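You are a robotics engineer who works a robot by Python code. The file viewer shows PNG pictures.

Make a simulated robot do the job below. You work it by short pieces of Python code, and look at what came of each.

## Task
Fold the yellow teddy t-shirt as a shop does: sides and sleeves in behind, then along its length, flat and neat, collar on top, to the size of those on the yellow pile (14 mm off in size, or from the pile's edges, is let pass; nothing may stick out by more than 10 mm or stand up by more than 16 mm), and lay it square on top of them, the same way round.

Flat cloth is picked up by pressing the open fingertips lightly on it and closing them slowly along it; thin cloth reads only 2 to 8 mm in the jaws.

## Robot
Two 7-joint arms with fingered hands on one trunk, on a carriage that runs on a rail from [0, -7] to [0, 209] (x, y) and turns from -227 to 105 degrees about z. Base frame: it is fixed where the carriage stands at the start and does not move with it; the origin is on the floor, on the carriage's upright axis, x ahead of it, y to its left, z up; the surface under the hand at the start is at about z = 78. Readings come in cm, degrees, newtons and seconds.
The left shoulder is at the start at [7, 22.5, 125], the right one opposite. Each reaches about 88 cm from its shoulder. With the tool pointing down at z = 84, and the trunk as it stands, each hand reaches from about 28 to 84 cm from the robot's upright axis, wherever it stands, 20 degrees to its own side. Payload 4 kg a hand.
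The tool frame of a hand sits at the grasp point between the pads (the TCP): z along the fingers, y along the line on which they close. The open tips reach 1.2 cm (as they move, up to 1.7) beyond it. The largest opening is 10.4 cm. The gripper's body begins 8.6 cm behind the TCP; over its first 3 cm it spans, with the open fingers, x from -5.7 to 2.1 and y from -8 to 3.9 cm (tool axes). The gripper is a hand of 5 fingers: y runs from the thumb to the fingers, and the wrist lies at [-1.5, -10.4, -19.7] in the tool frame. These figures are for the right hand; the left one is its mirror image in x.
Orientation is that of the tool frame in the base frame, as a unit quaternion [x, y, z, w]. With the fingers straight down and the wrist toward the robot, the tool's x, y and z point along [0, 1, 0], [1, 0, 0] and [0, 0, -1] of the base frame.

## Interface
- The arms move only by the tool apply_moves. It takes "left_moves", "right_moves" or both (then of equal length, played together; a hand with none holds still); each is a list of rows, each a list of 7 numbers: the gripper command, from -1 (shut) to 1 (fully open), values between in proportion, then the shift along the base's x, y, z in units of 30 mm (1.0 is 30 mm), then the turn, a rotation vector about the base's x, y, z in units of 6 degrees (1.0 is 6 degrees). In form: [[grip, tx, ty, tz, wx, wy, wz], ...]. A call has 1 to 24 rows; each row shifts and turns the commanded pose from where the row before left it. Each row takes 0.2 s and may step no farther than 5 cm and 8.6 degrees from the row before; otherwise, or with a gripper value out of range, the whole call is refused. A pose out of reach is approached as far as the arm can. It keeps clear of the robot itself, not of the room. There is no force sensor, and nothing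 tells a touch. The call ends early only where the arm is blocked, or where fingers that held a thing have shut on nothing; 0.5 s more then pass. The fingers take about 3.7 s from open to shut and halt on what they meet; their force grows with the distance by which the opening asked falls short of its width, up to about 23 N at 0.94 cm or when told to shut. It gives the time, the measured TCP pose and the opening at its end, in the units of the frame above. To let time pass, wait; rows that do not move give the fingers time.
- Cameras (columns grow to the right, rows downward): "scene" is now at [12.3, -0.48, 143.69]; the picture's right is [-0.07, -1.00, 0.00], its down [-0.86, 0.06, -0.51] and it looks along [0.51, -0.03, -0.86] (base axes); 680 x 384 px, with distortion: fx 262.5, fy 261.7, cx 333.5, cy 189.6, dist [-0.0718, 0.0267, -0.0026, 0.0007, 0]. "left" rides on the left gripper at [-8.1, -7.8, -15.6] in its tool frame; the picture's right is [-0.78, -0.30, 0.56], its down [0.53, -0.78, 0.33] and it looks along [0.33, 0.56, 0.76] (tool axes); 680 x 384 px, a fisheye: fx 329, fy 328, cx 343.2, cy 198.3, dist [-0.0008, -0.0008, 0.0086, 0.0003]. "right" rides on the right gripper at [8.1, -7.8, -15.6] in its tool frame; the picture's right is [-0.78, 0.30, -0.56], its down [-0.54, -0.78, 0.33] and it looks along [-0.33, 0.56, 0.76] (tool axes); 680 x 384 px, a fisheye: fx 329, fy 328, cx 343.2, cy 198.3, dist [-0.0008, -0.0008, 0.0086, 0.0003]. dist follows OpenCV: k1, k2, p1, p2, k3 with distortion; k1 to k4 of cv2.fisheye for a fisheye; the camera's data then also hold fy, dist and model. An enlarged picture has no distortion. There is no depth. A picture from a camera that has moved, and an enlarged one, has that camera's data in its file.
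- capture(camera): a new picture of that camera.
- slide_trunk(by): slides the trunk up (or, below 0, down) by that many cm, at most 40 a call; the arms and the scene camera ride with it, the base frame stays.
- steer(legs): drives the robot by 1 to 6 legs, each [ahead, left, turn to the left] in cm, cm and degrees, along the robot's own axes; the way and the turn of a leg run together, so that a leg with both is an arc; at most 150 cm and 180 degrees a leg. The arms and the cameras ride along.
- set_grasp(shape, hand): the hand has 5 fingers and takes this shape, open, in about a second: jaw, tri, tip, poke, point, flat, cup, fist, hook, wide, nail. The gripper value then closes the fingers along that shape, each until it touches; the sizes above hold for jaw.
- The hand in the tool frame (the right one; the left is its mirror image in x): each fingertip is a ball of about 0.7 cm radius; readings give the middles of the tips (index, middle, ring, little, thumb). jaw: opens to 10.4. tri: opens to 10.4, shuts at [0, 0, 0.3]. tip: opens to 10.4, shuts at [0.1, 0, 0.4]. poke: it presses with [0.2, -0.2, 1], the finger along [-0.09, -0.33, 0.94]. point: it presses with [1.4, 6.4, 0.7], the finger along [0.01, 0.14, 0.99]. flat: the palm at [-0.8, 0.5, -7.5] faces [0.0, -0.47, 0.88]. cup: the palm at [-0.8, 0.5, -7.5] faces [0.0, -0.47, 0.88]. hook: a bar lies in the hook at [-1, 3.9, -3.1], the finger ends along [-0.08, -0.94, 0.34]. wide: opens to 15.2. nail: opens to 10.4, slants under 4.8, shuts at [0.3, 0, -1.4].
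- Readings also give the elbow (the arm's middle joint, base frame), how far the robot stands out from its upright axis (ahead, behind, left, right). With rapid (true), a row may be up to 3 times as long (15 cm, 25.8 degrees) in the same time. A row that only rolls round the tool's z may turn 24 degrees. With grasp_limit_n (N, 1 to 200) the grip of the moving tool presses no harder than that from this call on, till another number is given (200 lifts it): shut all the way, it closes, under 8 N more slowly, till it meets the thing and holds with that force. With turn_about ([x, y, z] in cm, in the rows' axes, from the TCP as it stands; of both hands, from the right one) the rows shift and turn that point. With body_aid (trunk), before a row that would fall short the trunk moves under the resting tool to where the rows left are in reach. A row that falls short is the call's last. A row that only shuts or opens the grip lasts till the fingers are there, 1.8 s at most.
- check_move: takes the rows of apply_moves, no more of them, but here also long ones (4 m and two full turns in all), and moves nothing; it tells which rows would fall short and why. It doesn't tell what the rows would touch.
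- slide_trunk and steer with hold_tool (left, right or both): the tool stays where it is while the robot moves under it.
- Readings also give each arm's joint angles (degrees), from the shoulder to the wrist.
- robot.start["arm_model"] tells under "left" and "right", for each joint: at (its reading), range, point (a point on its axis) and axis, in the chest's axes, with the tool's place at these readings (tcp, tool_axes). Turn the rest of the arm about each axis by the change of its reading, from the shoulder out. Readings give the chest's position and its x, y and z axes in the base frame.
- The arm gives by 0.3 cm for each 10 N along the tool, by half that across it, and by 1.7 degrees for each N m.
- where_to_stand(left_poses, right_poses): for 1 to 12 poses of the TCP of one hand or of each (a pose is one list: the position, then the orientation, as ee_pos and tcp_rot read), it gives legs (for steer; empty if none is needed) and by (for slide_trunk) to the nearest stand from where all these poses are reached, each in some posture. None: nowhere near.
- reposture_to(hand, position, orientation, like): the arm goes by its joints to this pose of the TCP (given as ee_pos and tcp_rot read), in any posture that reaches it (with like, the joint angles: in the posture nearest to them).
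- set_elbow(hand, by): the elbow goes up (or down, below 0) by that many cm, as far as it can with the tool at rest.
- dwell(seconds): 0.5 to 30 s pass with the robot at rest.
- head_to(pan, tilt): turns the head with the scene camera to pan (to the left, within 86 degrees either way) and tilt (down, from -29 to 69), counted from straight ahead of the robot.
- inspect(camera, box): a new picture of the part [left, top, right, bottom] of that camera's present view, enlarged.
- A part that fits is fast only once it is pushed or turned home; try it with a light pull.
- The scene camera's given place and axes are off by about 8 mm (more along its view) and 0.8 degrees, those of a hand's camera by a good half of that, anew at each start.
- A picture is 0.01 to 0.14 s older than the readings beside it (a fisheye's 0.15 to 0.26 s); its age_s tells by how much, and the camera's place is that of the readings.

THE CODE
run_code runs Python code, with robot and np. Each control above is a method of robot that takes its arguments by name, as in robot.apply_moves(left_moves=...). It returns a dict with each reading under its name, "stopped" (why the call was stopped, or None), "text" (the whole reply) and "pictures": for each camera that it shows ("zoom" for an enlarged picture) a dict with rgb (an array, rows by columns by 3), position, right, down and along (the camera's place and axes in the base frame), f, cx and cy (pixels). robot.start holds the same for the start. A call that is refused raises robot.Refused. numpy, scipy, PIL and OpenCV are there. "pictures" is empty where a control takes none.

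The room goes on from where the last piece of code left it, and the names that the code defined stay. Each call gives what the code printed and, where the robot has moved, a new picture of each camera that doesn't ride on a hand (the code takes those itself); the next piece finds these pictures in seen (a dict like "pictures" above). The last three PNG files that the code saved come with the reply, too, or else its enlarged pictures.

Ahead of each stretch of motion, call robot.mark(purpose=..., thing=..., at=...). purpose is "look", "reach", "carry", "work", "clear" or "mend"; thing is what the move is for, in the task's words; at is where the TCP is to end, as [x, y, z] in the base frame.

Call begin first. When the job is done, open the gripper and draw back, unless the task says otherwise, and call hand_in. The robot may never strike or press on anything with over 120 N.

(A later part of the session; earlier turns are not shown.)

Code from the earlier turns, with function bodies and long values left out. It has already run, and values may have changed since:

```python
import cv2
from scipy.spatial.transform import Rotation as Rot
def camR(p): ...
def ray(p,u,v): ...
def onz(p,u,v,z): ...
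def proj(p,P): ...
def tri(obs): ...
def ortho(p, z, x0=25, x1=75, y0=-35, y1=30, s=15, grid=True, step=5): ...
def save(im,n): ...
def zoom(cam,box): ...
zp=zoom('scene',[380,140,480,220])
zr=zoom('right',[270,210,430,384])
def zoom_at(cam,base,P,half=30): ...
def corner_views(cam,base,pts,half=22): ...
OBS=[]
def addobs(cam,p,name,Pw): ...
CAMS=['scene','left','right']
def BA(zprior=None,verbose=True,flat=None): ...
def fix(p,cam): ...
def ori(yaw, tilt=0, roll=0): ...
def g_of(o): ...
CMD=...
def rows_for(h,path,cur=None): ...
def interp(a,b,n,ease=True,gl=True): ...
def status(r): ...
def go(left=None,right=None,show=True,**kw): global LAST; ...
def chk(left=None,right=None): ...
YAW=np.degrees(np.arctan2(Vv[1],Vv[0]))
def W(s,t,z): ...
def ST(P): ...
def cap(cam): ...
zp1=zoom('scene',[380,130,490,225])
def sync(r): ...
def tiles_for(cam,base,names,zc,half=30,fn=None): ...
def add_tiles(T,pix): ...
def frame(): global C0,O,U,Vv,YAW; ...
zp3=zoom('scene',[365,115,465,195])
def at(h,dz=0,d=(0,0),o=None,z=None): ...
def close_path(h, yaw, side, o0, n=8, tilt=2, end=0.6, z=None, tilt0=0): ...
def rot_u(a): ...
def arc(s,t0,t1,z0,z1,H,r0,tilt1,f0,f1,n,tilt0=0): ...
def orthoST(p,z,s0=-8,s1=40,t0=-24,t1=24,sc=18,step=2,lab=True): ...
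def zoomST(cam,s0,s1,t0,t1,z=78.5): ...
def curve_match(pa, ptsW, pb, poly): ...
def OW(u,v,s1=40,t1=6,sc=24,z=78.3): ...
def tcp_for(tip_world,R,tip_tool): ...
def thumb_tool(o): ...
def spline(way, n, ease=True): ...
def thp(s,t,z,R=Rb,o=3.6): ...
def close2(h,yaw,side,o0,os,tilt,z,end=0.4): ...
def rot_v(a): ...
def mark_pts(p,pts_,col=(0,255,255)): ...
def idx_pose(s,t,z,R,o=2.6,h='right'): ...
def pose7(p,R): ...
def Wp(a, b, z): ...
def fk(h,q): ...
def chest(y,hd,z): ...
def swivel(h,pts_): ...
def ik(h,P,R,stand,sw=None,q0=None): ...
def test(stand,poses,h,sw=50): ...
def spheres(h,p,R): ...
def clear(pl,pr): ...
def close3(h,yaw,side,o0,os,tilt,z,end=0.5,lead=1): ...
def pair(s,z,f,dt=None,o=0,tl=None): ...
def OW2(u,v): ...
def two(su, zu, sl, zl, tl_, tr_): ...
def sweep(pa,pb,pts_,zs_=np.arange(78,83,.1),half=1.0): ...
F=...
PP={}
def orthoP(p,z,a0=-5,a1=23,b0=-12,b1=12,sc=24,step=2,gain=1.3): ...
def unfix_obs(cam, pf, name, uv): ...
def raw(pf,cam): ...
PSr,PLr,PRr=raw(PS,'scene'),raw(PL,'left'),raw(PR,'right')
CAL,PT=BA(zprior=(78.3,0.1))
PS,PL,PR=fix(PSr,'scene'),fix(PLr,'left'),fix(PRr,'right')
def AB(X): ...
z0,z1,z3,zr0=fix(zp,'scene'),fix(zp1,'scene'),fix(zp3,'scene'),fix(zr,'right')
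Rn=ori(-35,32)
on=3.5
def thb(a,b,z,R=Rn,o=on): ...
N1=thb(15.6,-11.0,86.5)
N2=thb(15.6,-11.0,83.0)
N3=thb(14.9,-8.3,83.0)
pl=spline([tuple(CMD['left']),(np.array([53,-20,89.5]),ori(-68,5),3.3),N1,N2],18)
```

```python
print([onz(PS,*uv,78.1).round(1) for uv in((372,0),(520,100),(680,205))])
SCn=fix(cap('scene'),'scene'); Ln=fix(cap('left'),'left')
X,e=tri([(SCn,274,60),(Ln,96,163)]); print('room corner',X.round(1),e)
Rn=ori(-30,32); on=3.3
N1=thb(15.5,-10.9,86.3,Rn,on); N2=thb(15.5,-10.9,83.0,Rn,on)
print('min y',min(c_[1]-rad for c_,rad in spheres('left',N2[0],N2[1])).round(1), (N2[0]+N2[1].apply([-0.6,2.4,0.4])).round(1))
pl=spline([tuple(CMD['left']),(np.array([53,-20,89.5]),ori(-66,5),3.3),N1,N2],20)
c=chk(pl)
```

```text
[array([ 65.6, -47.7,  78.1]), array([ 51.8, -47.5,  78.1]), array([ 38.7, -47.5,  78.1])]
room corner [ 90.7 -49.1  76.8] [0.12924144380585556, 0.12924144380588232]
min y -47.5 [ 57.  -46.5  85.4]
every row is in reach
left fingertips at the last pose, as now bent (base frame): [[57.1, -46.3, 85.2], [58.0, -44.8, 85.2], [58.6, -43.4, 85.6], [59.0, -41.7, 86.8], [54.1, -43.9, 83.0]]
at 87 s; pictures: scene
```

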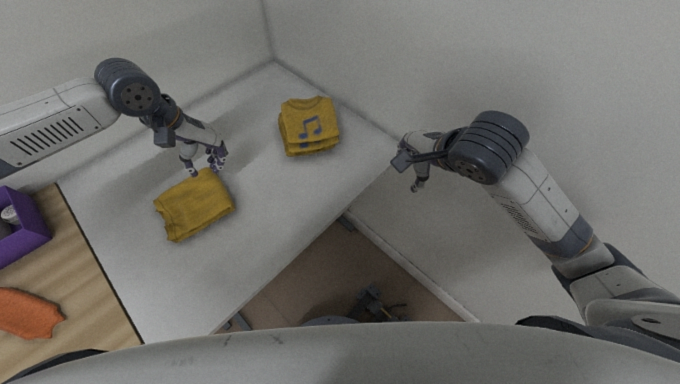

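```python
Rn=ori(-33,32)
N1=thb(15.5,-10.9,86.3,Rn,on); N2=thb(15.5,-10.9,83.0,Rn,on)
pl=spline([tuple(CMD['left']),(np.array([53,-20,89.5]),ori(-66,5),3.3),N1,N2],20)
robot.mark(purpose='mend',thing='set the top shirt of the yellow pile square again',at=thb(14.9,-8.4,83.0,Rn,on)[0].tolist())
r=go(pl,None)
save(zoom('scene',[262,80,378,168])['rgb'],'a.png'); save(zoom('left',[200,170,450,384])['rgb'],'b.png'); save(zoom('right',[160,0,380,110])['rgb'],'c.png')
```

```text
t 92.0 stopped None
left [55.54, -44.85, 84.42] err [ 0.21  0.11 -0.08] [-0.   0.1  0. ] open 3.3 elbow [37.8, -2.1, 103.7]
    tips [[-0.63, 2.45, 0.46], [1.13, 2.31, 0.44], [2.78, 2.36, -0.07], [4.28, 2.53, -1.19], [-0.02, -2.4, 0.35]] z [85.33, 85.27, 85.73, 86.76, 82.85]
right [19.21, -30.79, 90.99] err [-0.03 -0.02 -0.01] [ 0.   0.  -0.1] open 5.61 elbow [-16.4, -33.3, 93.5]
    tips [[0.53, 3.51, 0.36], [-1.1, 3.48, 0.43], [-2.84, 3.57, 0.0], [-4.24, 3.79, -1.15], [0.02, -3.69, 0.22]] z [90.63, 90.56, 90.99, 92.14, 90.77]
at 92 s; pictures: scene, a.png, b.png, c.png
```

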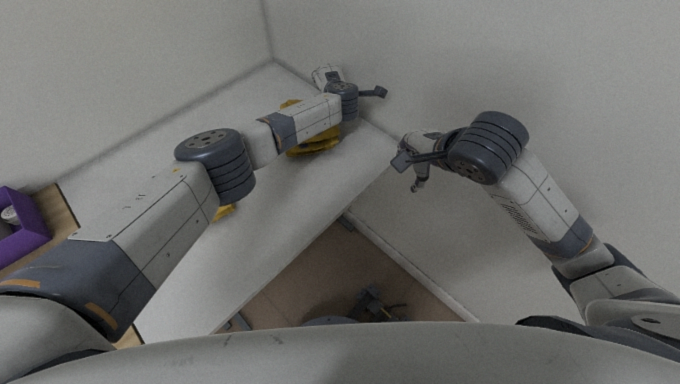

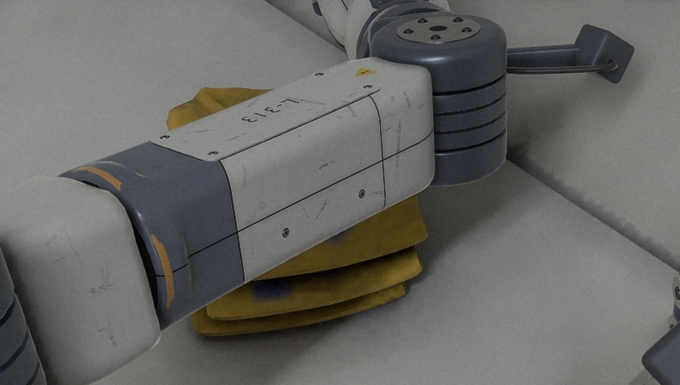

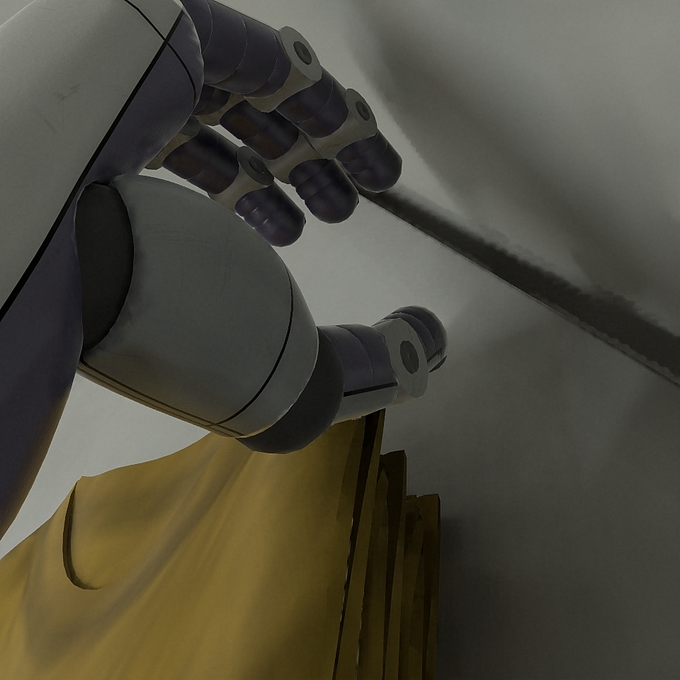

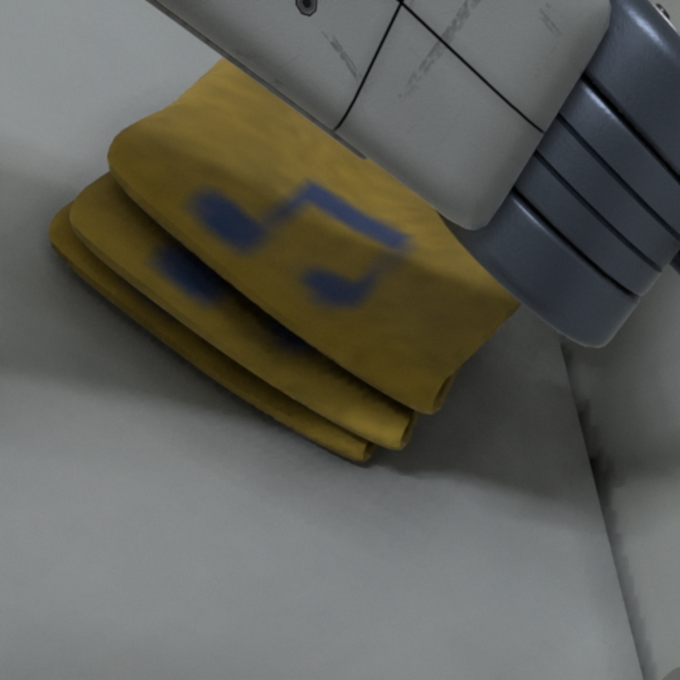

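```python
def pile_view(z=83.6):
    pr_=fix(zoom('right',[150,0,350,100]),'right'); return orthoP(pr_,z,-4,20,-11,11,20)
before=pile_view()
N3=thb(15.0,-9.0,83.05,Rn,on)
r=go(interp(CMD['left'],N3,6,ease=False),None)
save(np.hstack([orthoP(fix(zp3,'scene'),83.6,-4,20,-11,11,20),before,pile_view()]),'a.png'); save(zoom('left',[200,170,450,384])['rgb'],'b.png')
```

```text
t 93.6 stopped None
left [56.02, -42.92, 84.45] err [ 0.21  0.13 -0.1 ] [-0.   0.1  0. ] open 3.3 elbow [40.1, 0.1, 103.0]
    tips [[-0.63, 2.45, 0.46], [1.13, 2.31, 0.44], [2.78, 2.36, -0.07], [4.28, 2.53, -1.19], [-0.02, -2.4, 0.35]] z [85.36, 85.3, 85.76, 86.79, 82.88]
right [19.21, -30.78, 90.99] err [-0.03 -0.01 -0.01] [0. 0. 0.] open 5.61 elbow [-16.4, -33.3, 93.5]
    tips [[0.53, 3.51, 0.36], [-1.1, 3.48, 0.43], [-2.84, 3.57, 0.0], [-4.24, 3.79, -1.15], [0.02, -3.69, 0.22]] z [90.63, 90.56, 90.99, 92.14, 90.77]
at 94 s; pictures: scene, a.png, b.png
```

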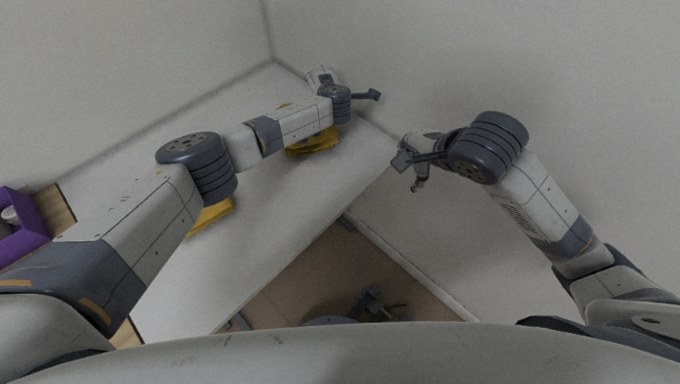

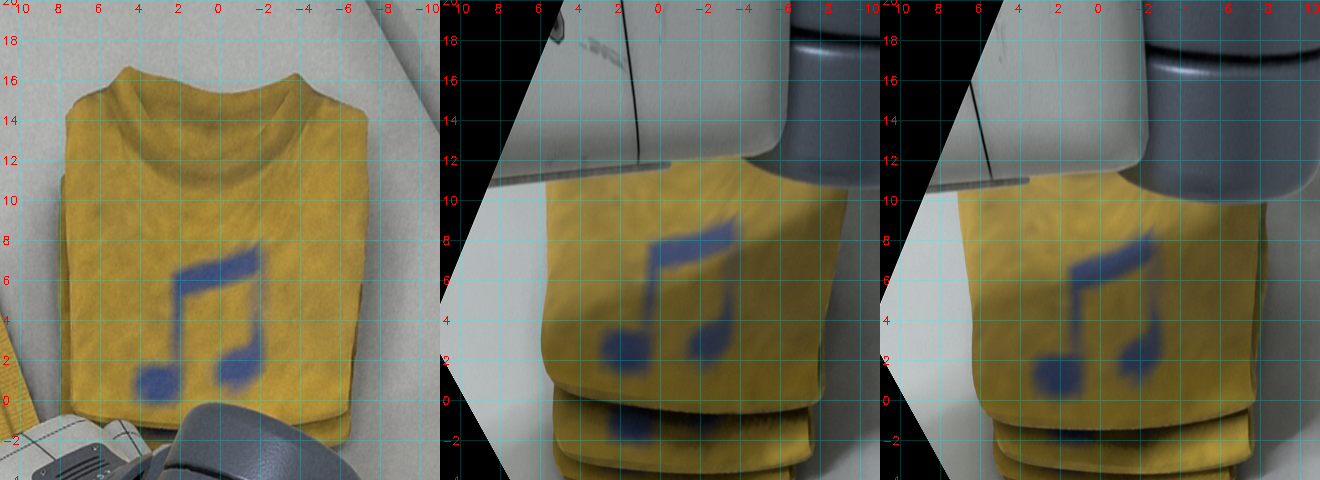

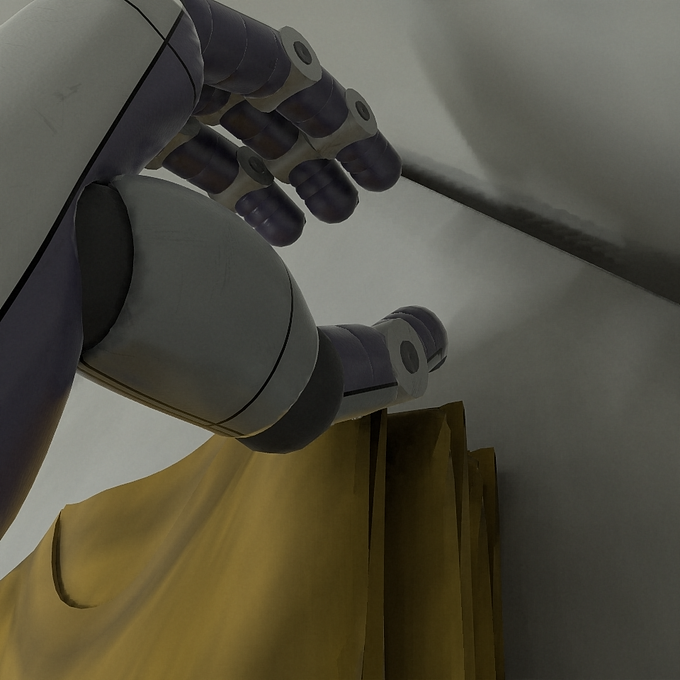

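```python
YP=YAW-90
Hv=(W(18.9,0.2,84.0),ori(YP,-30),3.0)
pl=[thb(15.05,-9.35,83.4,Rn,on),thb(15.05,-9.5,84.6,Rn,on)]
pl+=spline([pl[-1],thb(14.5,-8,88,Rn,on),(np.array([53,-20,90]),ori(-66,0),3.0),(W(17.5,0.2,86.5),ori(YP+4,-27),3.0),Hv],20)
c=chk(pl)
if 'every row is in reach' in c['text']:
    robot.mark(purpose='reach',thing='cross fold of the yellow t-shirt',at=W(18.9,0.2,80).tolist())
    r=go(pl,None); print(r['left_joint angles'])
    zl=zoomST('left',15,37,-9,9,80); zs=zoomST('scene',14,38,-10,10,80)
    save(np.hstack([orthoST(zl,79.3,14,38,-11,11,26),orthoST(zs,79.3,14,38,-11,11,26)]),'a.png')
    PS=fix(zoom('scene',[262,88,358,164]),'scene'); PR=fix(zoom('right',[160,0,340,90]),'right'); PL=fix(cap('left'),'left')
    save(np.hstack([orthoP(fix(zp3,'scene'),83.2,sc=20),orthoP(PS,83.2,sc=20),orthoP(PR,83.2,sc=20)]),'b.png')
    save(PS['rgb'],'c.png')
```

```text
every row is in reach
left fingertips at the last pose, as now bent (base frame): [[52.8, -3.4, 82.4], [54.5, -3.6, 82.4], [56.1, -4.1, 82.7], [57.5, -5.0, 83.7], [54.0, 0.5, 84.9]]
t 98.4 stopped None
left [53.73, -1.63, 83.85] err [ 0.24  0.24 -0.15] [ 0.1 -0.2  0.2] open 3.09 elbow [53.4, 29.0, 111.0]
    tips [[-0.58, 2.23, 0.41], [1.06, 2.17, 0.34], [2.75, 2.25, -0.09], [4.28, 2.53, -1.19], [-0.03, -2.28, 0.32]] z [82.37, 82.47, 82.81, 83.62, 84.72]
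right [19.22, -30.79, 91.0] err [-0.02 -0.02  0.  ] [0. 0. 0.] open 5.61 elbow [-16.3, -33.29, 93.5]
    tips [[0.53, 3.51, 0.36], [-1.1, 3.48, 0.43], [-2.84, 3.57, 0.0], [-4.24, 3.79, -1.15], [0.02, -3.69, 0.22]] z [90.64, 90.57, 91.0, 92.15, 90.78]
[73.8, 53.1, -87.1, 101.1, 79.2, -75.2, -7.7]
at 98 s; pictures: scene, a.png, b.png, c.png
```

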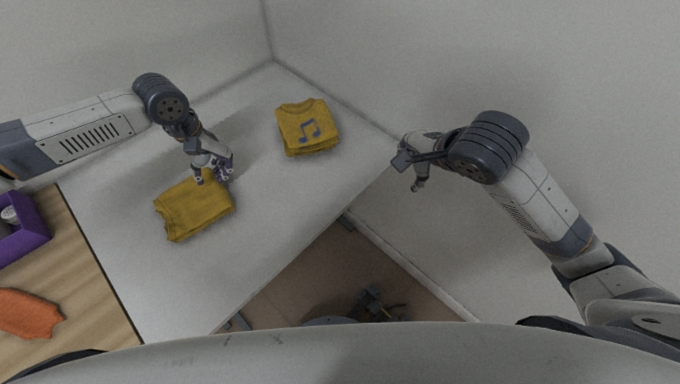

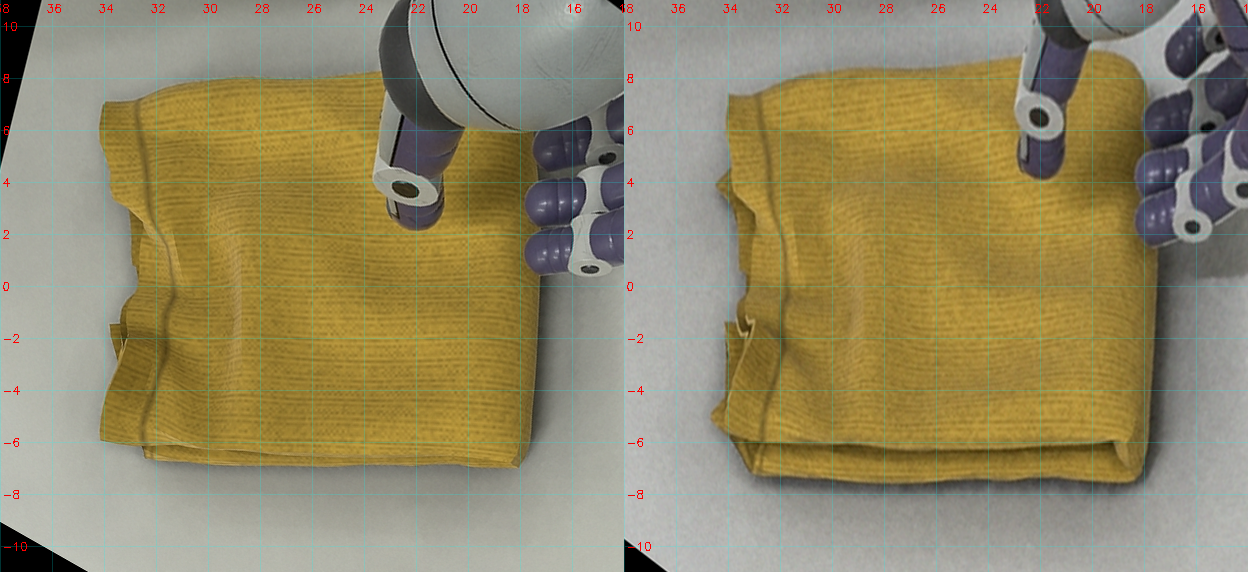

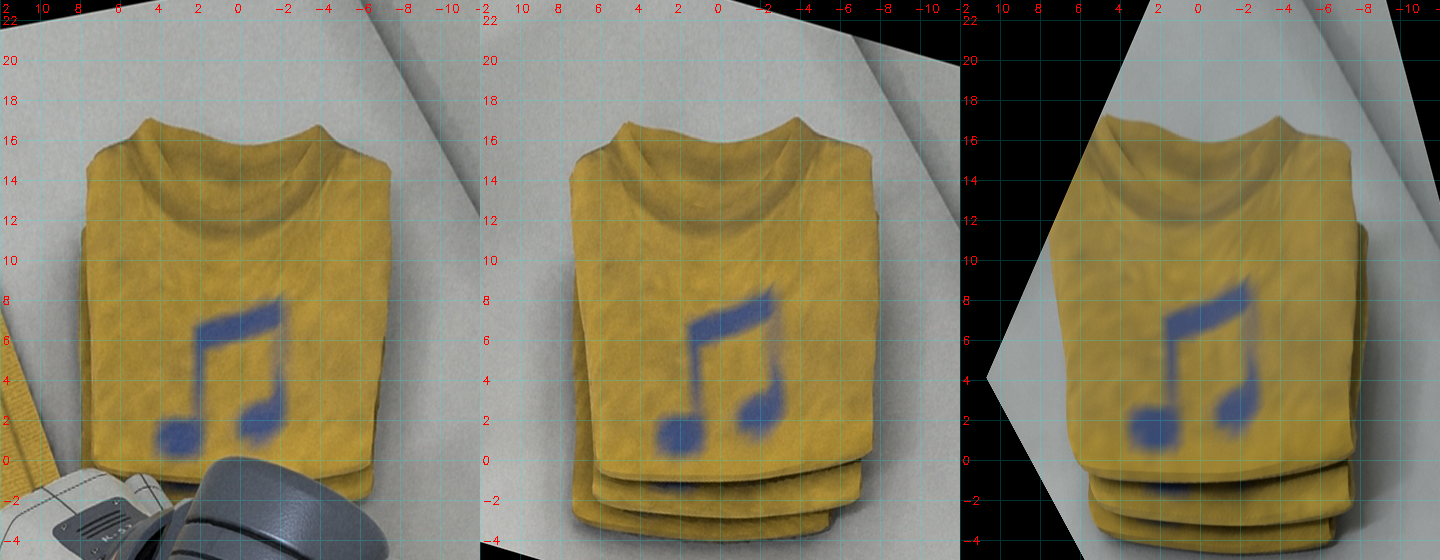

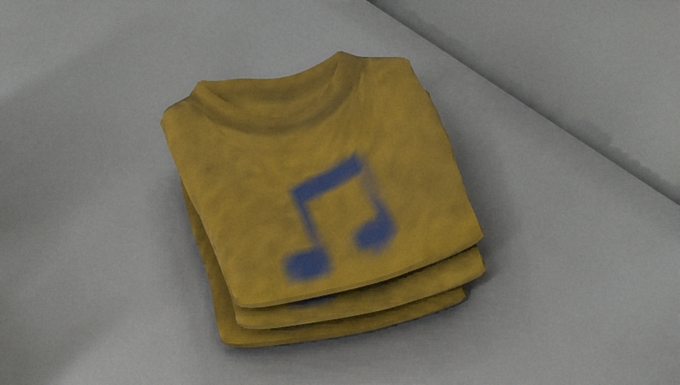

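```python
CMD['left'][0]=CMD['left'][0]+np.array([0.24,0.24,-0.15])
def ft(sf,zf,st,zt,t=0.15,o=None):
    D=np.hypot(st-sf,zt-zf); a=np.degrees(np.arctan2(zf-zt,st-sf))+np.degrees(0.1/D)
    sm=(sf+st)/2+0.35*np.sin(np.radians(a)); zm=(zf+zt)/2+0.35*np.cos(np.radians(a))
    return (W(sm,t,zm),ori(YP,a),D-1.44 if o is None else o)
G0=ft(16.3,78.8,20.3,80.75); print(ST(G0[0]),G0[0][2],G0[2])
pl=interp(CMD['left'],G0,6)
r=go(pl,None,grasp_limit_n=8)
save(zoomST('scene',13,25,-5,5,80)['rgb'],'a.png'); save(zoom('left',[250,170,450,340])['rgb'],'b.png')
```

```text
[18.15373716  0.15      ] 80.09297355325887 3.010000000000001
t 99.9 stopped None
left [53.38, -2.64, 80.2] err [ 0.05 -0.04  0.11] [ 0.1 -0.  -0. ] open 3.09 elbow [52.9, 29.6, 109.3]
    tips [[-0.58, 2.23, 0.41], [1.06, 2.17, 0.34], [2.75, 2.25, -0.09], [4.28, 2.53, -1.19], [-0.03, -2.28, 0.32]] z [78.89, 78.98, 79.34, 80.22, 80.87]
right [19.21, -30.78, 91.0] err [-0.03 -0.01  0.  ] [0. 0. 0.] open 5.61 elbow [-16.3, -33.29, 93.5]
    tips [[0.53, 3.51, 0.36], [-1.1, 3.48, 0.43], [-2.84, 3.57, 0.0], [-4.24, 3.79, -1.15], [0.02, -3.69, 0.22]] z [90.64, 90.57, 91.0, 92.15, 90.78]
at 100 s; pictures: scene, a.png, b.png
```

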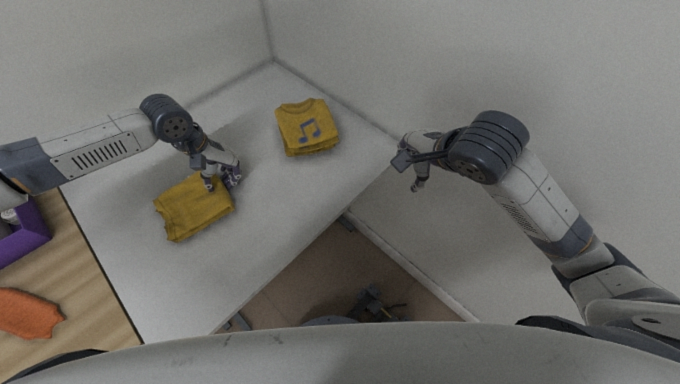

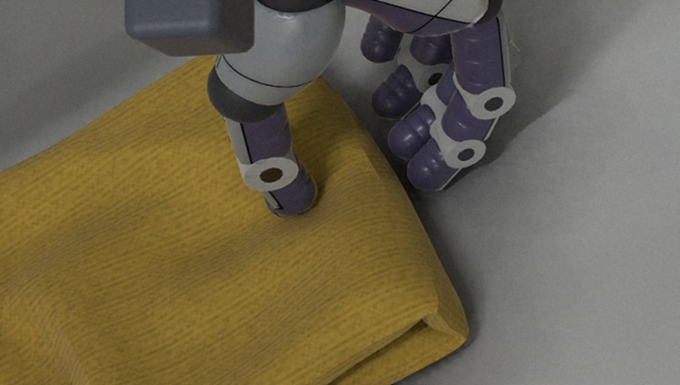

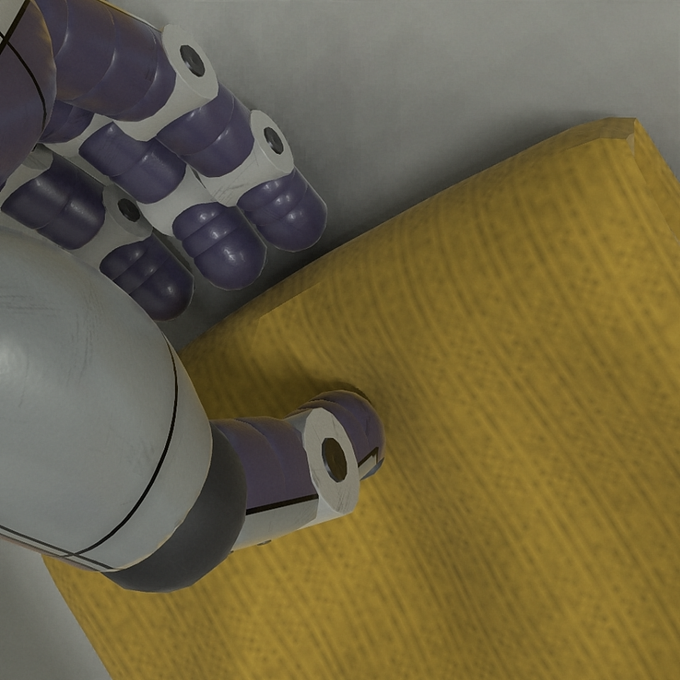

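```python
robot.mark(purpose='work',thing='grip the cross fold of the yellow t-shirt',at=W(19.2,0.15,79.9).tolist())
pl=[ft(sf,78.82,20.3,zt) for sf,zt in((16.7,80.6),(17.1,80.5),(17.5,80.45),(17.9,80.45),(18.2,80.45))]
print([round(p[2],2) for p in pl])
r=go(pl,None,grasp_limit_n=8)
save(zoomST('scene',13,25,-5,5,80)['rgb'],'a.png'); save(zoom('left',[250,170,450,340])['rgb'],'b.png')
```

```text
[np.float64(2.58), np.float64(2.17), np.float64(1.8), np.float64(1.46), np.float64(1.22)]
t 101.4 stopped None
left [53.45, -1.81, 80.04] err [-0.01 -0.1   0.12] [ 0.1 -0.2  0.1] open 1.77 elbow [53.3, 26.2, 109.2]
    tips [[-0.54, 1.2, 0.33], [1.09, 1.41, 0.29], [2.73, 1.28, -0.06], [4.17, 1.37, -1.24], [-0.14, -0.89, 0.07]] z [79.07, 78.98, 79.35, 80.26, 80.5]
right [19.2, -30.78, 91.01] err [-0.04 -0.01  0.01] [0. 0. 0.] open 5.61 elbow [-16.3, -33.29, 93.5]
    tips [[0.53, 3.51, 0.36], [-1.1, 3.48, 0.43], [-2.84, 3.57, 0.0], [-4.24, 3.79, -1.15], [0.02, -3.69, 0.22]] z [90.65, 90.58, 91.01, 92.16, 90.79]
at 103 s; pictures: scene, a.png, b.png
```

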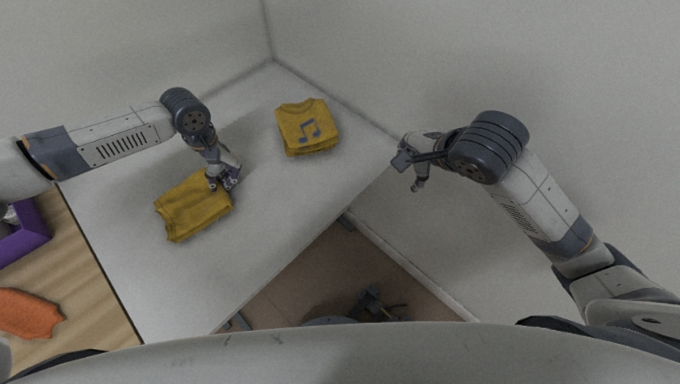

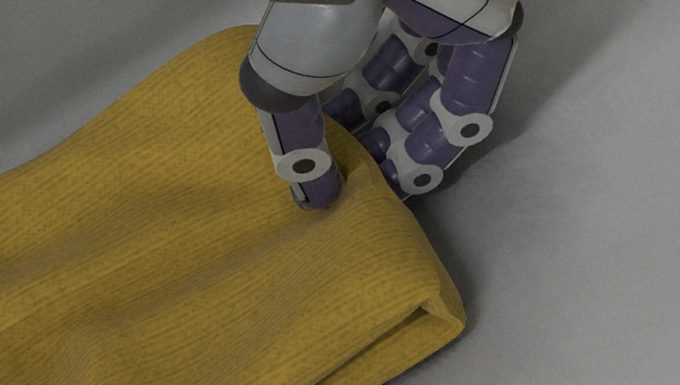

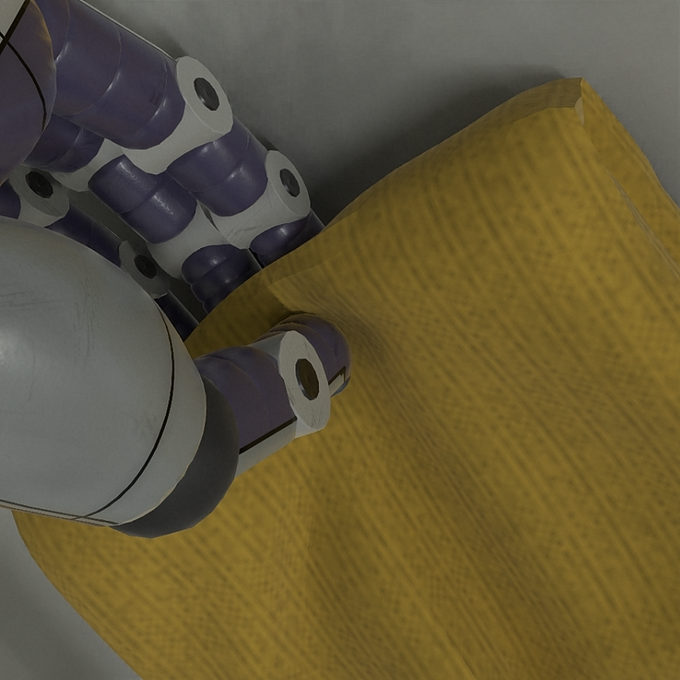

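```python
p,Rq,_=CMD['left']
pl=[(p,Rq,0.6),(p,Rq,0),(p,Rq,0),(p,Rq,0)]
r=go(pl,None,grasp_limit_n=9)
robot.mark(purpose='carry',thing='folded yellow t-shirt to the yellow pile',at=Wp(1,-0.3,85.8).tolist())
pl=spline([tuple(CMD['left']),(W(19.5,0.15,82),ori(YP,-38),0),(W(21,0.15,85.5),ori(YP,-32),0)],5)
r=go(pl,None)
save(zoomST('scene',13,37,-9,9,82)['rgb'],'a.png'); save(cap('left')['rgb'],'b.png'); save(cap('right')['rgb'],'c.png')
```

```text
t 103.6 stopped None
left [53.48, -1.8, 80.05] err [ 0.02 -0.09  0.13] [0.1 0.1 0. ] open 0.57 elbow [53.3, 26.2, 109.2]
    tips [[-0.6, 0.92, 0.44], [1.11, 0.86, 0.22], [2.69, 0.5, 0.1], [4.34, 0.61, -1.2], [0.09, -0.66, 0.21]] z [79.16, 79.37, 79.67, 80.66, 80.26]
right [19.21, -30.79, 90.99] err [-0.03 -0.02 -0.01] [ 0.   0.  -0.1] open 5.61 elbow [-16.3, -33.29, 93.5]
    tips [[0.53, 3.51, 0.36], [-1.1, 3.48, 0.43], [-2.84, 3.57, 0.0], [-4.24, 3.79, -1.15], [0.02, -3.69, 0.22]] z [90.63, 90.56, 90.99, 92.14, 90.77]
t 105.3 stopped None
left [53.68, 0.18, 85.61] err [-0.07 -0.04  0.11] [ 0.2 -0.1 -0. ] open 0.54 elbow [53.4, 30.0, 111.9]
    tips [[-0.6, 0.92, 0.44], [1.11, 0.86, 0.22], [2.69, 0.5, 0.1], [4.34, 0.61, -1.2], [0.09, -0.66, 0.21]] z [84.75, 84.97, 85.26, 86.3, 85.78]
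right [19.2, -30.78, 90.99] err [-0.04 -0.01 -0.01] [ 0.   0.  -0.1] open 5.61 elbow [-16.3, -33.29, 93.5]
    tips [[0.53, 3.51, 0.36], [-1.1, 3.48, 0.43], [-2.84, 3.57, 0.0], [-4.24, 3.79, -1.15], [0.02, -3.69, 0.22]] z [90.63, 90.56, 90.99, 92.14, 90.77]
at 108 s; pictures: scene, a.png, b.png, c.png
```

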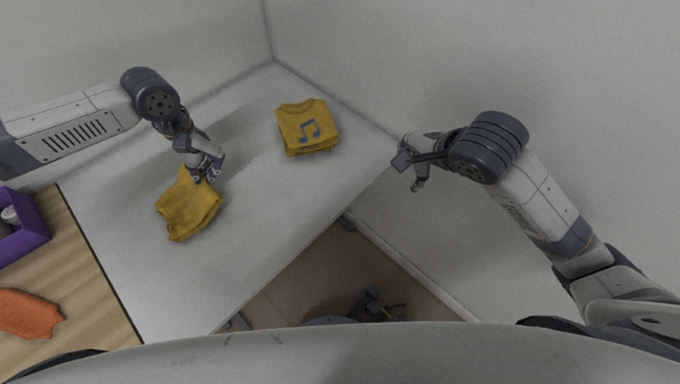

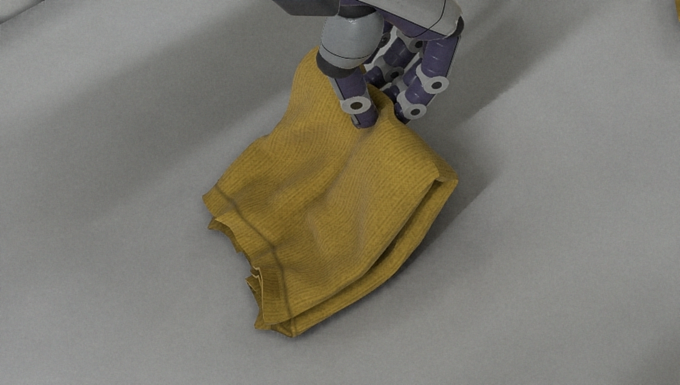

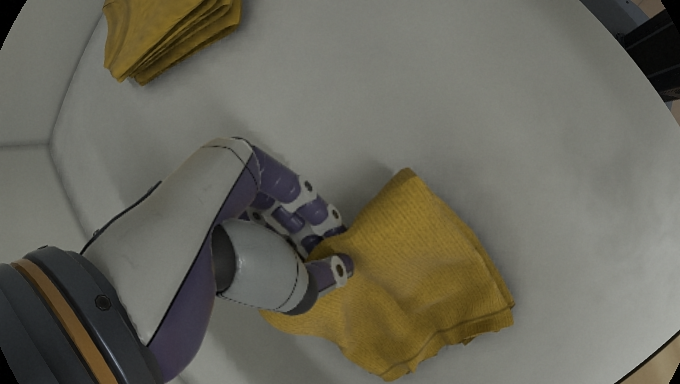

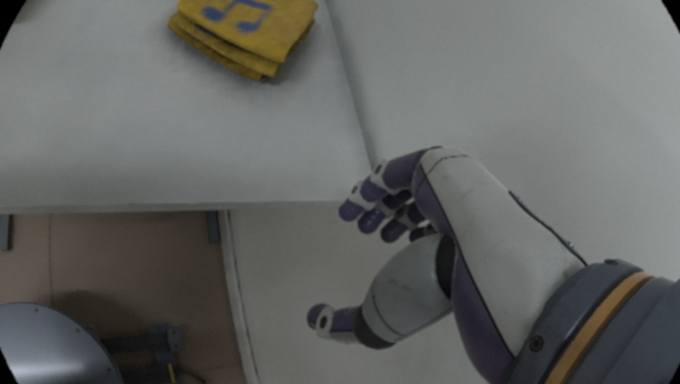

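```python
HD=-27.4
Hang=(Wp(19,0.1,102.5),ori(HD,5),0)
pl1=spline([tuple(CMD['left']),(W(23.3,0.15,90),ori(YP,-24),0),(W(24.5,0.15,94),ori(YP,-15),0),(W(24,0.3,97.5),ori(YP+3,-8),0)],9,ease=False)
pl2=spline([pl1[-1],(np.array([56,-4,101.]),ori(-80,-3),0),(np.array([60,-20,102.5]),ori(-52,2),0),Hang],24)
c=chk(pl1[2::3]+pl2[1::2])
if 'every row is in reach' in c['text']:
    r=go(pl1,None); print(r['left_joint angles'])
    save(zoom('scene',[130,100,300,260])['rgb'],'a.png'); save(cap('left')['rgb'],'b.png')
```

```text
every row is in reach
left fingertips at the last pose, as now bent (base frame): [[62.6, -37.0, 102.3], [63.3, -35.5, 102.4], [63.8, -33.9, 102.6], [64.5, -32.5, 103.9], [61.5, -35.7, 102.4]]
t 112.8 stopped None
left [54.3, 3.16, 97.63] err [-0.04 -0.    0.13] [-0.2  0.1 -0.2] open 0.24 elbow [49.3, 41.7, 115.6]
    tips [[-0.6, 0.92, 0.44], [1.04, 0.85, 0.41], [2.71, 0.32, 0.12], [4.37, 0.3, -1.27], [-0.05, -0.57, 0.24]] z [97.07, 97.11, 97.47, 98.84, 97.47]
right [19.2, -30.78, 91.0] err [-0.04 -0.01  0.  ] [0. 0. 0.] open 5.61 elbow [-16.3, -33.29, 93.5]
    tips [[0.53, 3.51, 0.36], [-1.1, 3.48, 0.43], [-2.84, 3.57, 0.0], [-4.24, 3.79, -1.15], [0.02, -3.69, 0.22]] z [90.64, 90.57, 91.0, 92.15, 90.78]
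[77.7, 76.7, -73.3, 115.5, 97.5, -67.4, -16.5]
at 114 s; pictures: scene, a.png, b.png
```

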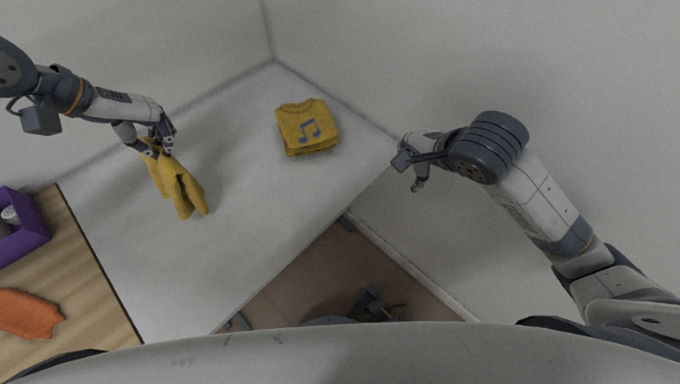

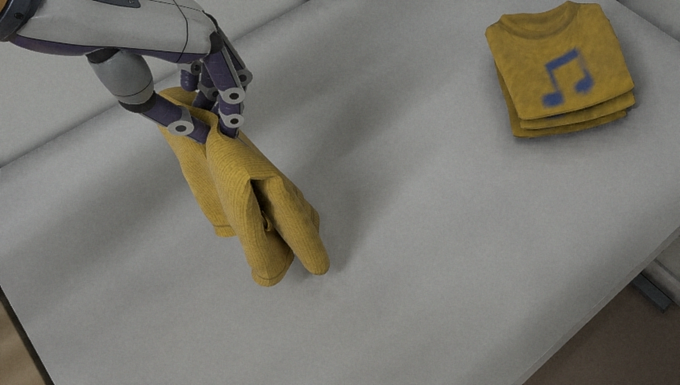

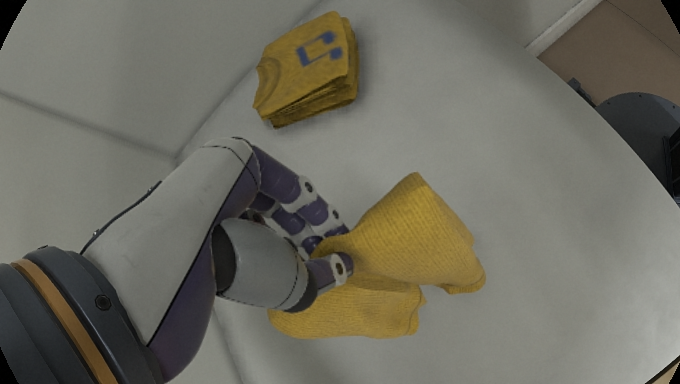

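```python
save(zoom('scene',[120,120,230,230])['rgb'],'a.png'); save(zoom('left',[260,160,500,360])['rgb'],'b.png')
```

```text
at 116 s; pictures: a.png, b.png
```

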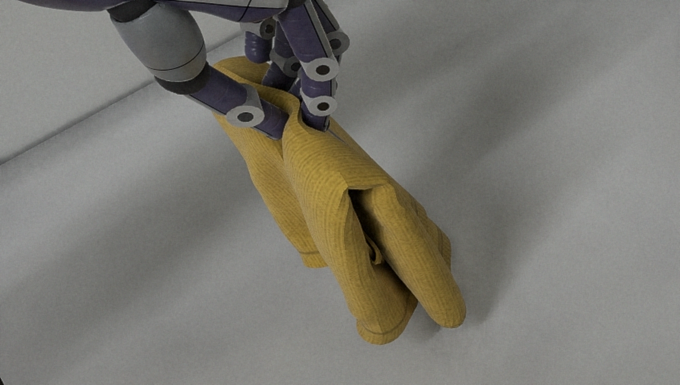

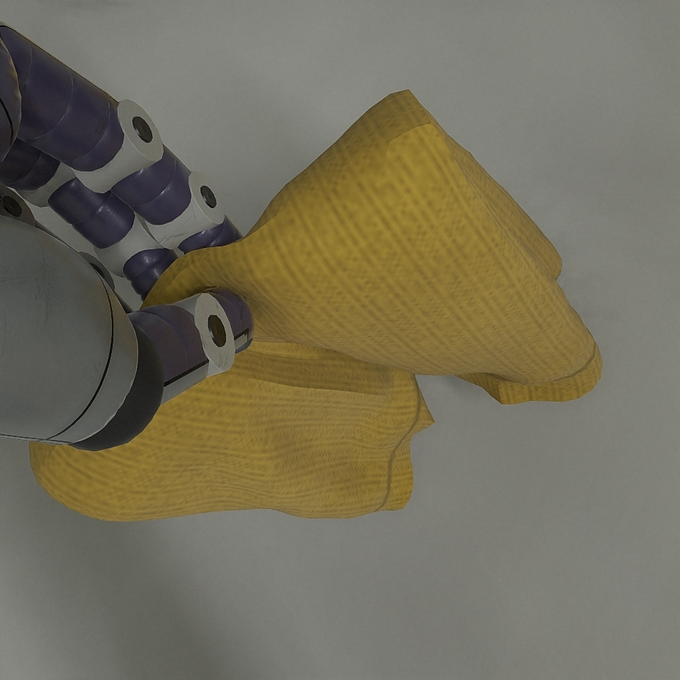

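```python
r=go(pl2,None); print(r['left_joint angles'])
save(zoom('scene',[230,30,400,170])['rgb'],'a.png'); save(cap('left')['rgb'],'b.png'); save(cap('right')['rgb'],'c.png')
```

```text
t 120.9 stopped None
left [62.11, -36.12, 102.63] err [-0.06 -0.1   0.13] [-0.2 -0.  -0.1] open 0.24 elbow [46.7, 2.3, 118.0]
    tips [[-0.6, 0.92, 0.44], [1.04, 0.85, 0.41], [2.71, 0.32, 0.12], [4.37, 0.3, -1.27], [0.1, -0.59, 0.14]] z [102.28, 102.29, 102.53, 103.91, 102.44]
right [19.22, -30.79, 91.0] err [-0.02 -0.02  0.  ] [0. 0. 0.] open 5.61 elbow [-16.4, -33.2, 93.6]
    tips [[0.53, 3.51, 0.36], [-1.1, 3.48, 0.43], [-2.84, 3.57, 0.0], [-4.24, 3.79, -1.15], [0.02, -3.69, 0.22]] z [90.64, 90.57, 91.0, 92.15, 90.78]
[90.7, 6.2, -82.1, 48.3, 49.6, -73.2, 59.9]
at 123 s; pictures: scene, a.png, b.png, c.png
```

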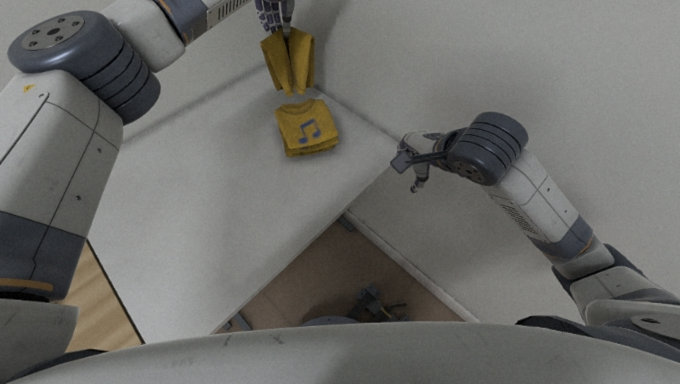

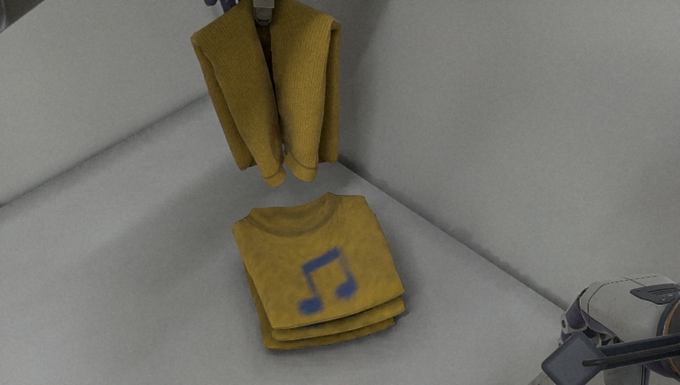

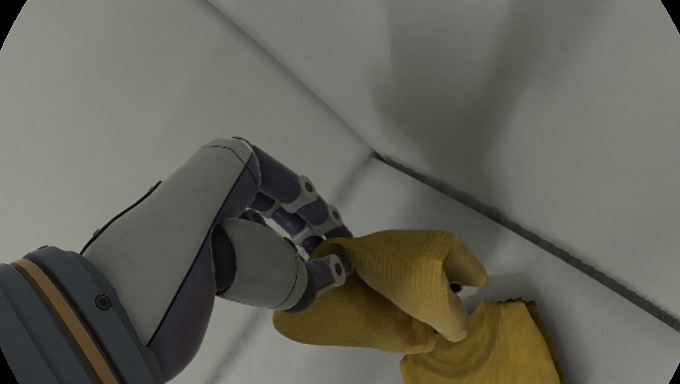

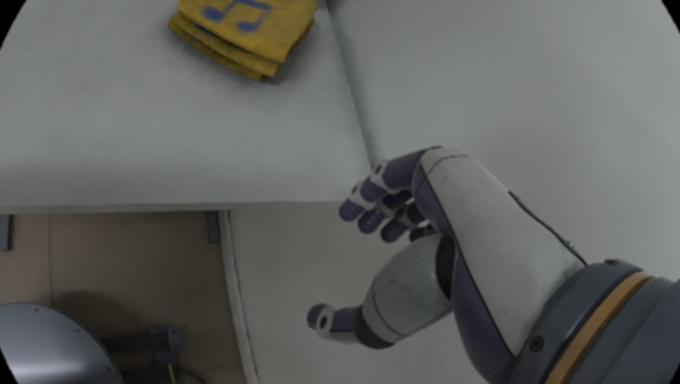

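```python
hs=fix(zoom('scene',[245,15,345,105]),'scene'); hl=fix(zoom('left',[265,200,525,384]),'left')
save(hs['rgb'],'a.png'); save(hl['rgb'],'b.png')
```

```text
at 123 s; pictures: a.png, b.png
```

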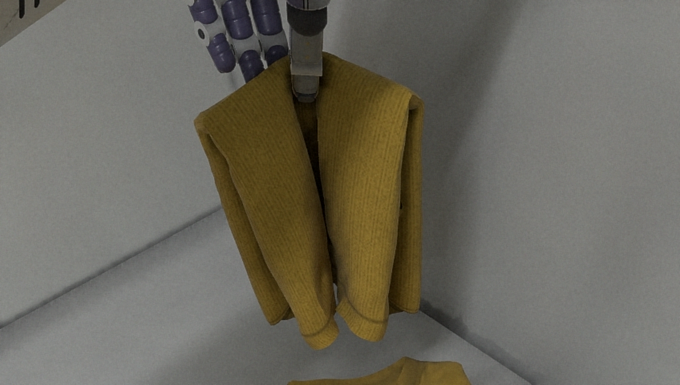

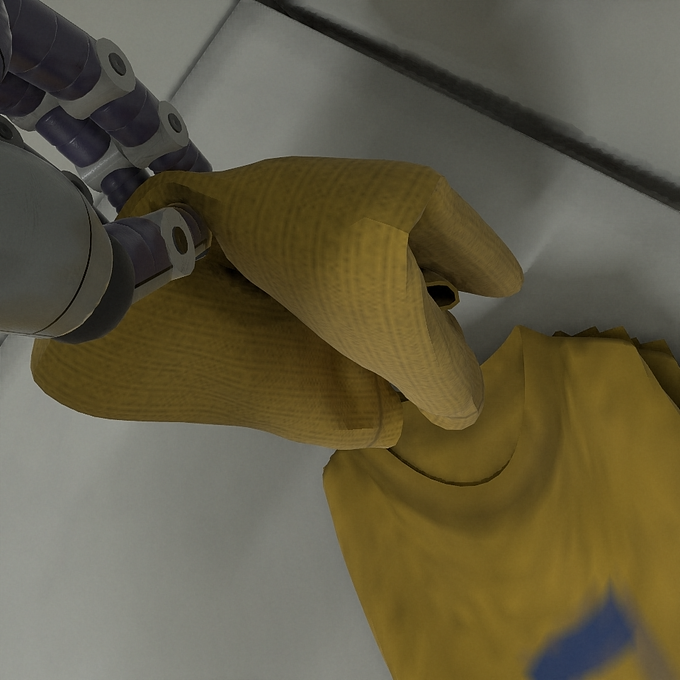

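```python
Y2=-15; A2=np.array([np.cos(np.radians(Y2)),np.sin(np.radians(Y2))]); B2=np.array([-A2[1],A2[0]]); F2=np.array([52,-3.])
def Wq(a,b,z): return np.array([*(F2+A2*a+B2*b),z])
pl1=spline([tuple(CMD['left']),(np.array([50,-20,103.]),ori(-23,-8),0),(np.array([38,-4,101.5]),ori(-17,-24),0),(Wq(-19,0,98.3),ori(Y2,-28),0)],20)
pl2=spline([pl1[-1],(Wq(-17.2,0,95.8),ori(Y2,-29),0),(Wq(-13.3,0,92.5),ori(Y2,-31),0),(Wq(-8.7,0,88),ori(Y2,-34),0),(Wq(-4.6,0,83.8),ori(Y2,-37),0),(Wq(-1.3,0,80.5),ori(Y2,-39),0)],16)
print(min(clear(pl1+pl2,[tuple(CMD['right'])]*36)))
test((11.5,-42,117),[p[:2] for p in (pl1[9],pl1[-1],pl2[5],pl2[-1])],'left',70)
c=chk(pl1[1::2]+pl2[1::2])
```

```text
15.0
   left err 0.00 dist 43.2 sw 70 elbow [ 53.  15. 112.] [  80.   30.  -64.  105.   59. -111.   83.]
   left err 0.91 dist 25.9 sw 74 elbow [ 54.  26. 111.] [  73.   49.  -62.  141.   87. -112.  114.]
   left err 0.00 dist 30.5 sw 70 elbow [ 52.  30. 106.] [  56.   53.  -56.  132.   72. -108.   97.]
   left err 0.00 dist 45.9 sw 70 elbow [ 50.  29. 102.] [ 47.  48. -56.  99.  65. -94.  69.]
every row is in reach
left fingertips at the last pose, as now bent (base frame): [[51.0, -3.4, 79.7], [51.3, -1.7, 79.8], [51.5, -0.1, 80.3], [52.8, 1.2, 81.3], [50.1, -2.5, 80.8]]
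at 123 s; pictures: scene
```

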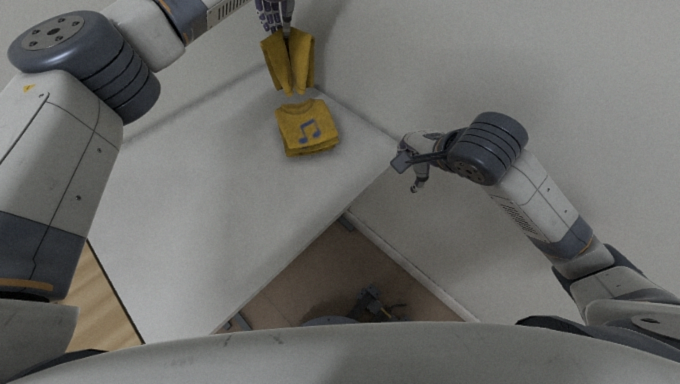

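```python
pl1=spline([tuple(CMD['left']),(np.array([50,-20,103.]),ori(-24,-6),0),(np.array([39,-5,100.8]),ori(-19,-20),0),(Wq(-18.5,0,97.6),ori(Y2,-25),0)],20)
pl2=spline([pl1[-1],(Wq(-17.0,0,95.6),ori(Y2,-27),0),(Wq(-13.3,0,92.5),ori(Y2,-30),0),(Wq(-8.7,0,88),ori(Y2,-34),0),(Wq(-4.6,0,83.8),ori(Y2,-37),0),(Wq(-1.3,0,80.5),ori(Y2,-39),0)],16)
c=chk(pl1[1::2]+pl2[1::2])
if 'every row is in reach' in c['text']:
    robot.mark(purpose='mend',thing='lay the yellow t-shirt down to take it by both fold corners',at=pl2[-1][0].tolist())
    r=go(pl1+pl2[:9],None); print(r['left_joint angles'])
    save(zoom('scene',[140,130,330,300])['rgb'],'a.png'); save(cap('left')['rgb'],'b.png'); save(cap('right')['rgb'],'c.png')
```

```text
every row is in reach
left fingertips at the last pose, as now bent (base frame): [[50.9, -3.4, 79.7], [51.3, -1.7, 79.8], [51.5, -0.2, 80.3], [52.8, 1.2, 81.3], [50.1, -2.5, 80.8]]
t 130.7 stopped None
left [43.69, -0.81, 87.91] err [-0.05 -0.02  0.06] [0.1 0.1 0.2] open 0.21 elbow [53.2, 31.2, 112.4]
    tips [[-0.6, 0.92, 0.44], [1.04, 0.85, 0.41], [2.71, 0.32, 0.12], [4.37, 0.3, -1.27], [0.1, -0.59, 0.14]] z [87.03, 87.09, 87.64, 88.8, 88.13]
right [19.2, -30.79, 91.01] err [-0.04 -0.02  0.01] [0. 0. 0.] open 5.61 elbow [-16.3, -33.3, 93.5]
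    tips [[0.53, 3.51, 0.36], [-1.1, 3.48, 0.43], [-2.84, 3.57, 0.0], [-4.24, 3.79, -1.15], [0.02, -3.69, 0.22]] z [90.65, 90.58, 91.01, 92.16, 90.79]
[76.1, 57.3, -86.7, 120.8, 76.5, -86.7, 90.9]
at 131 s; pictures: scene, a.png, b.png, c.png
```

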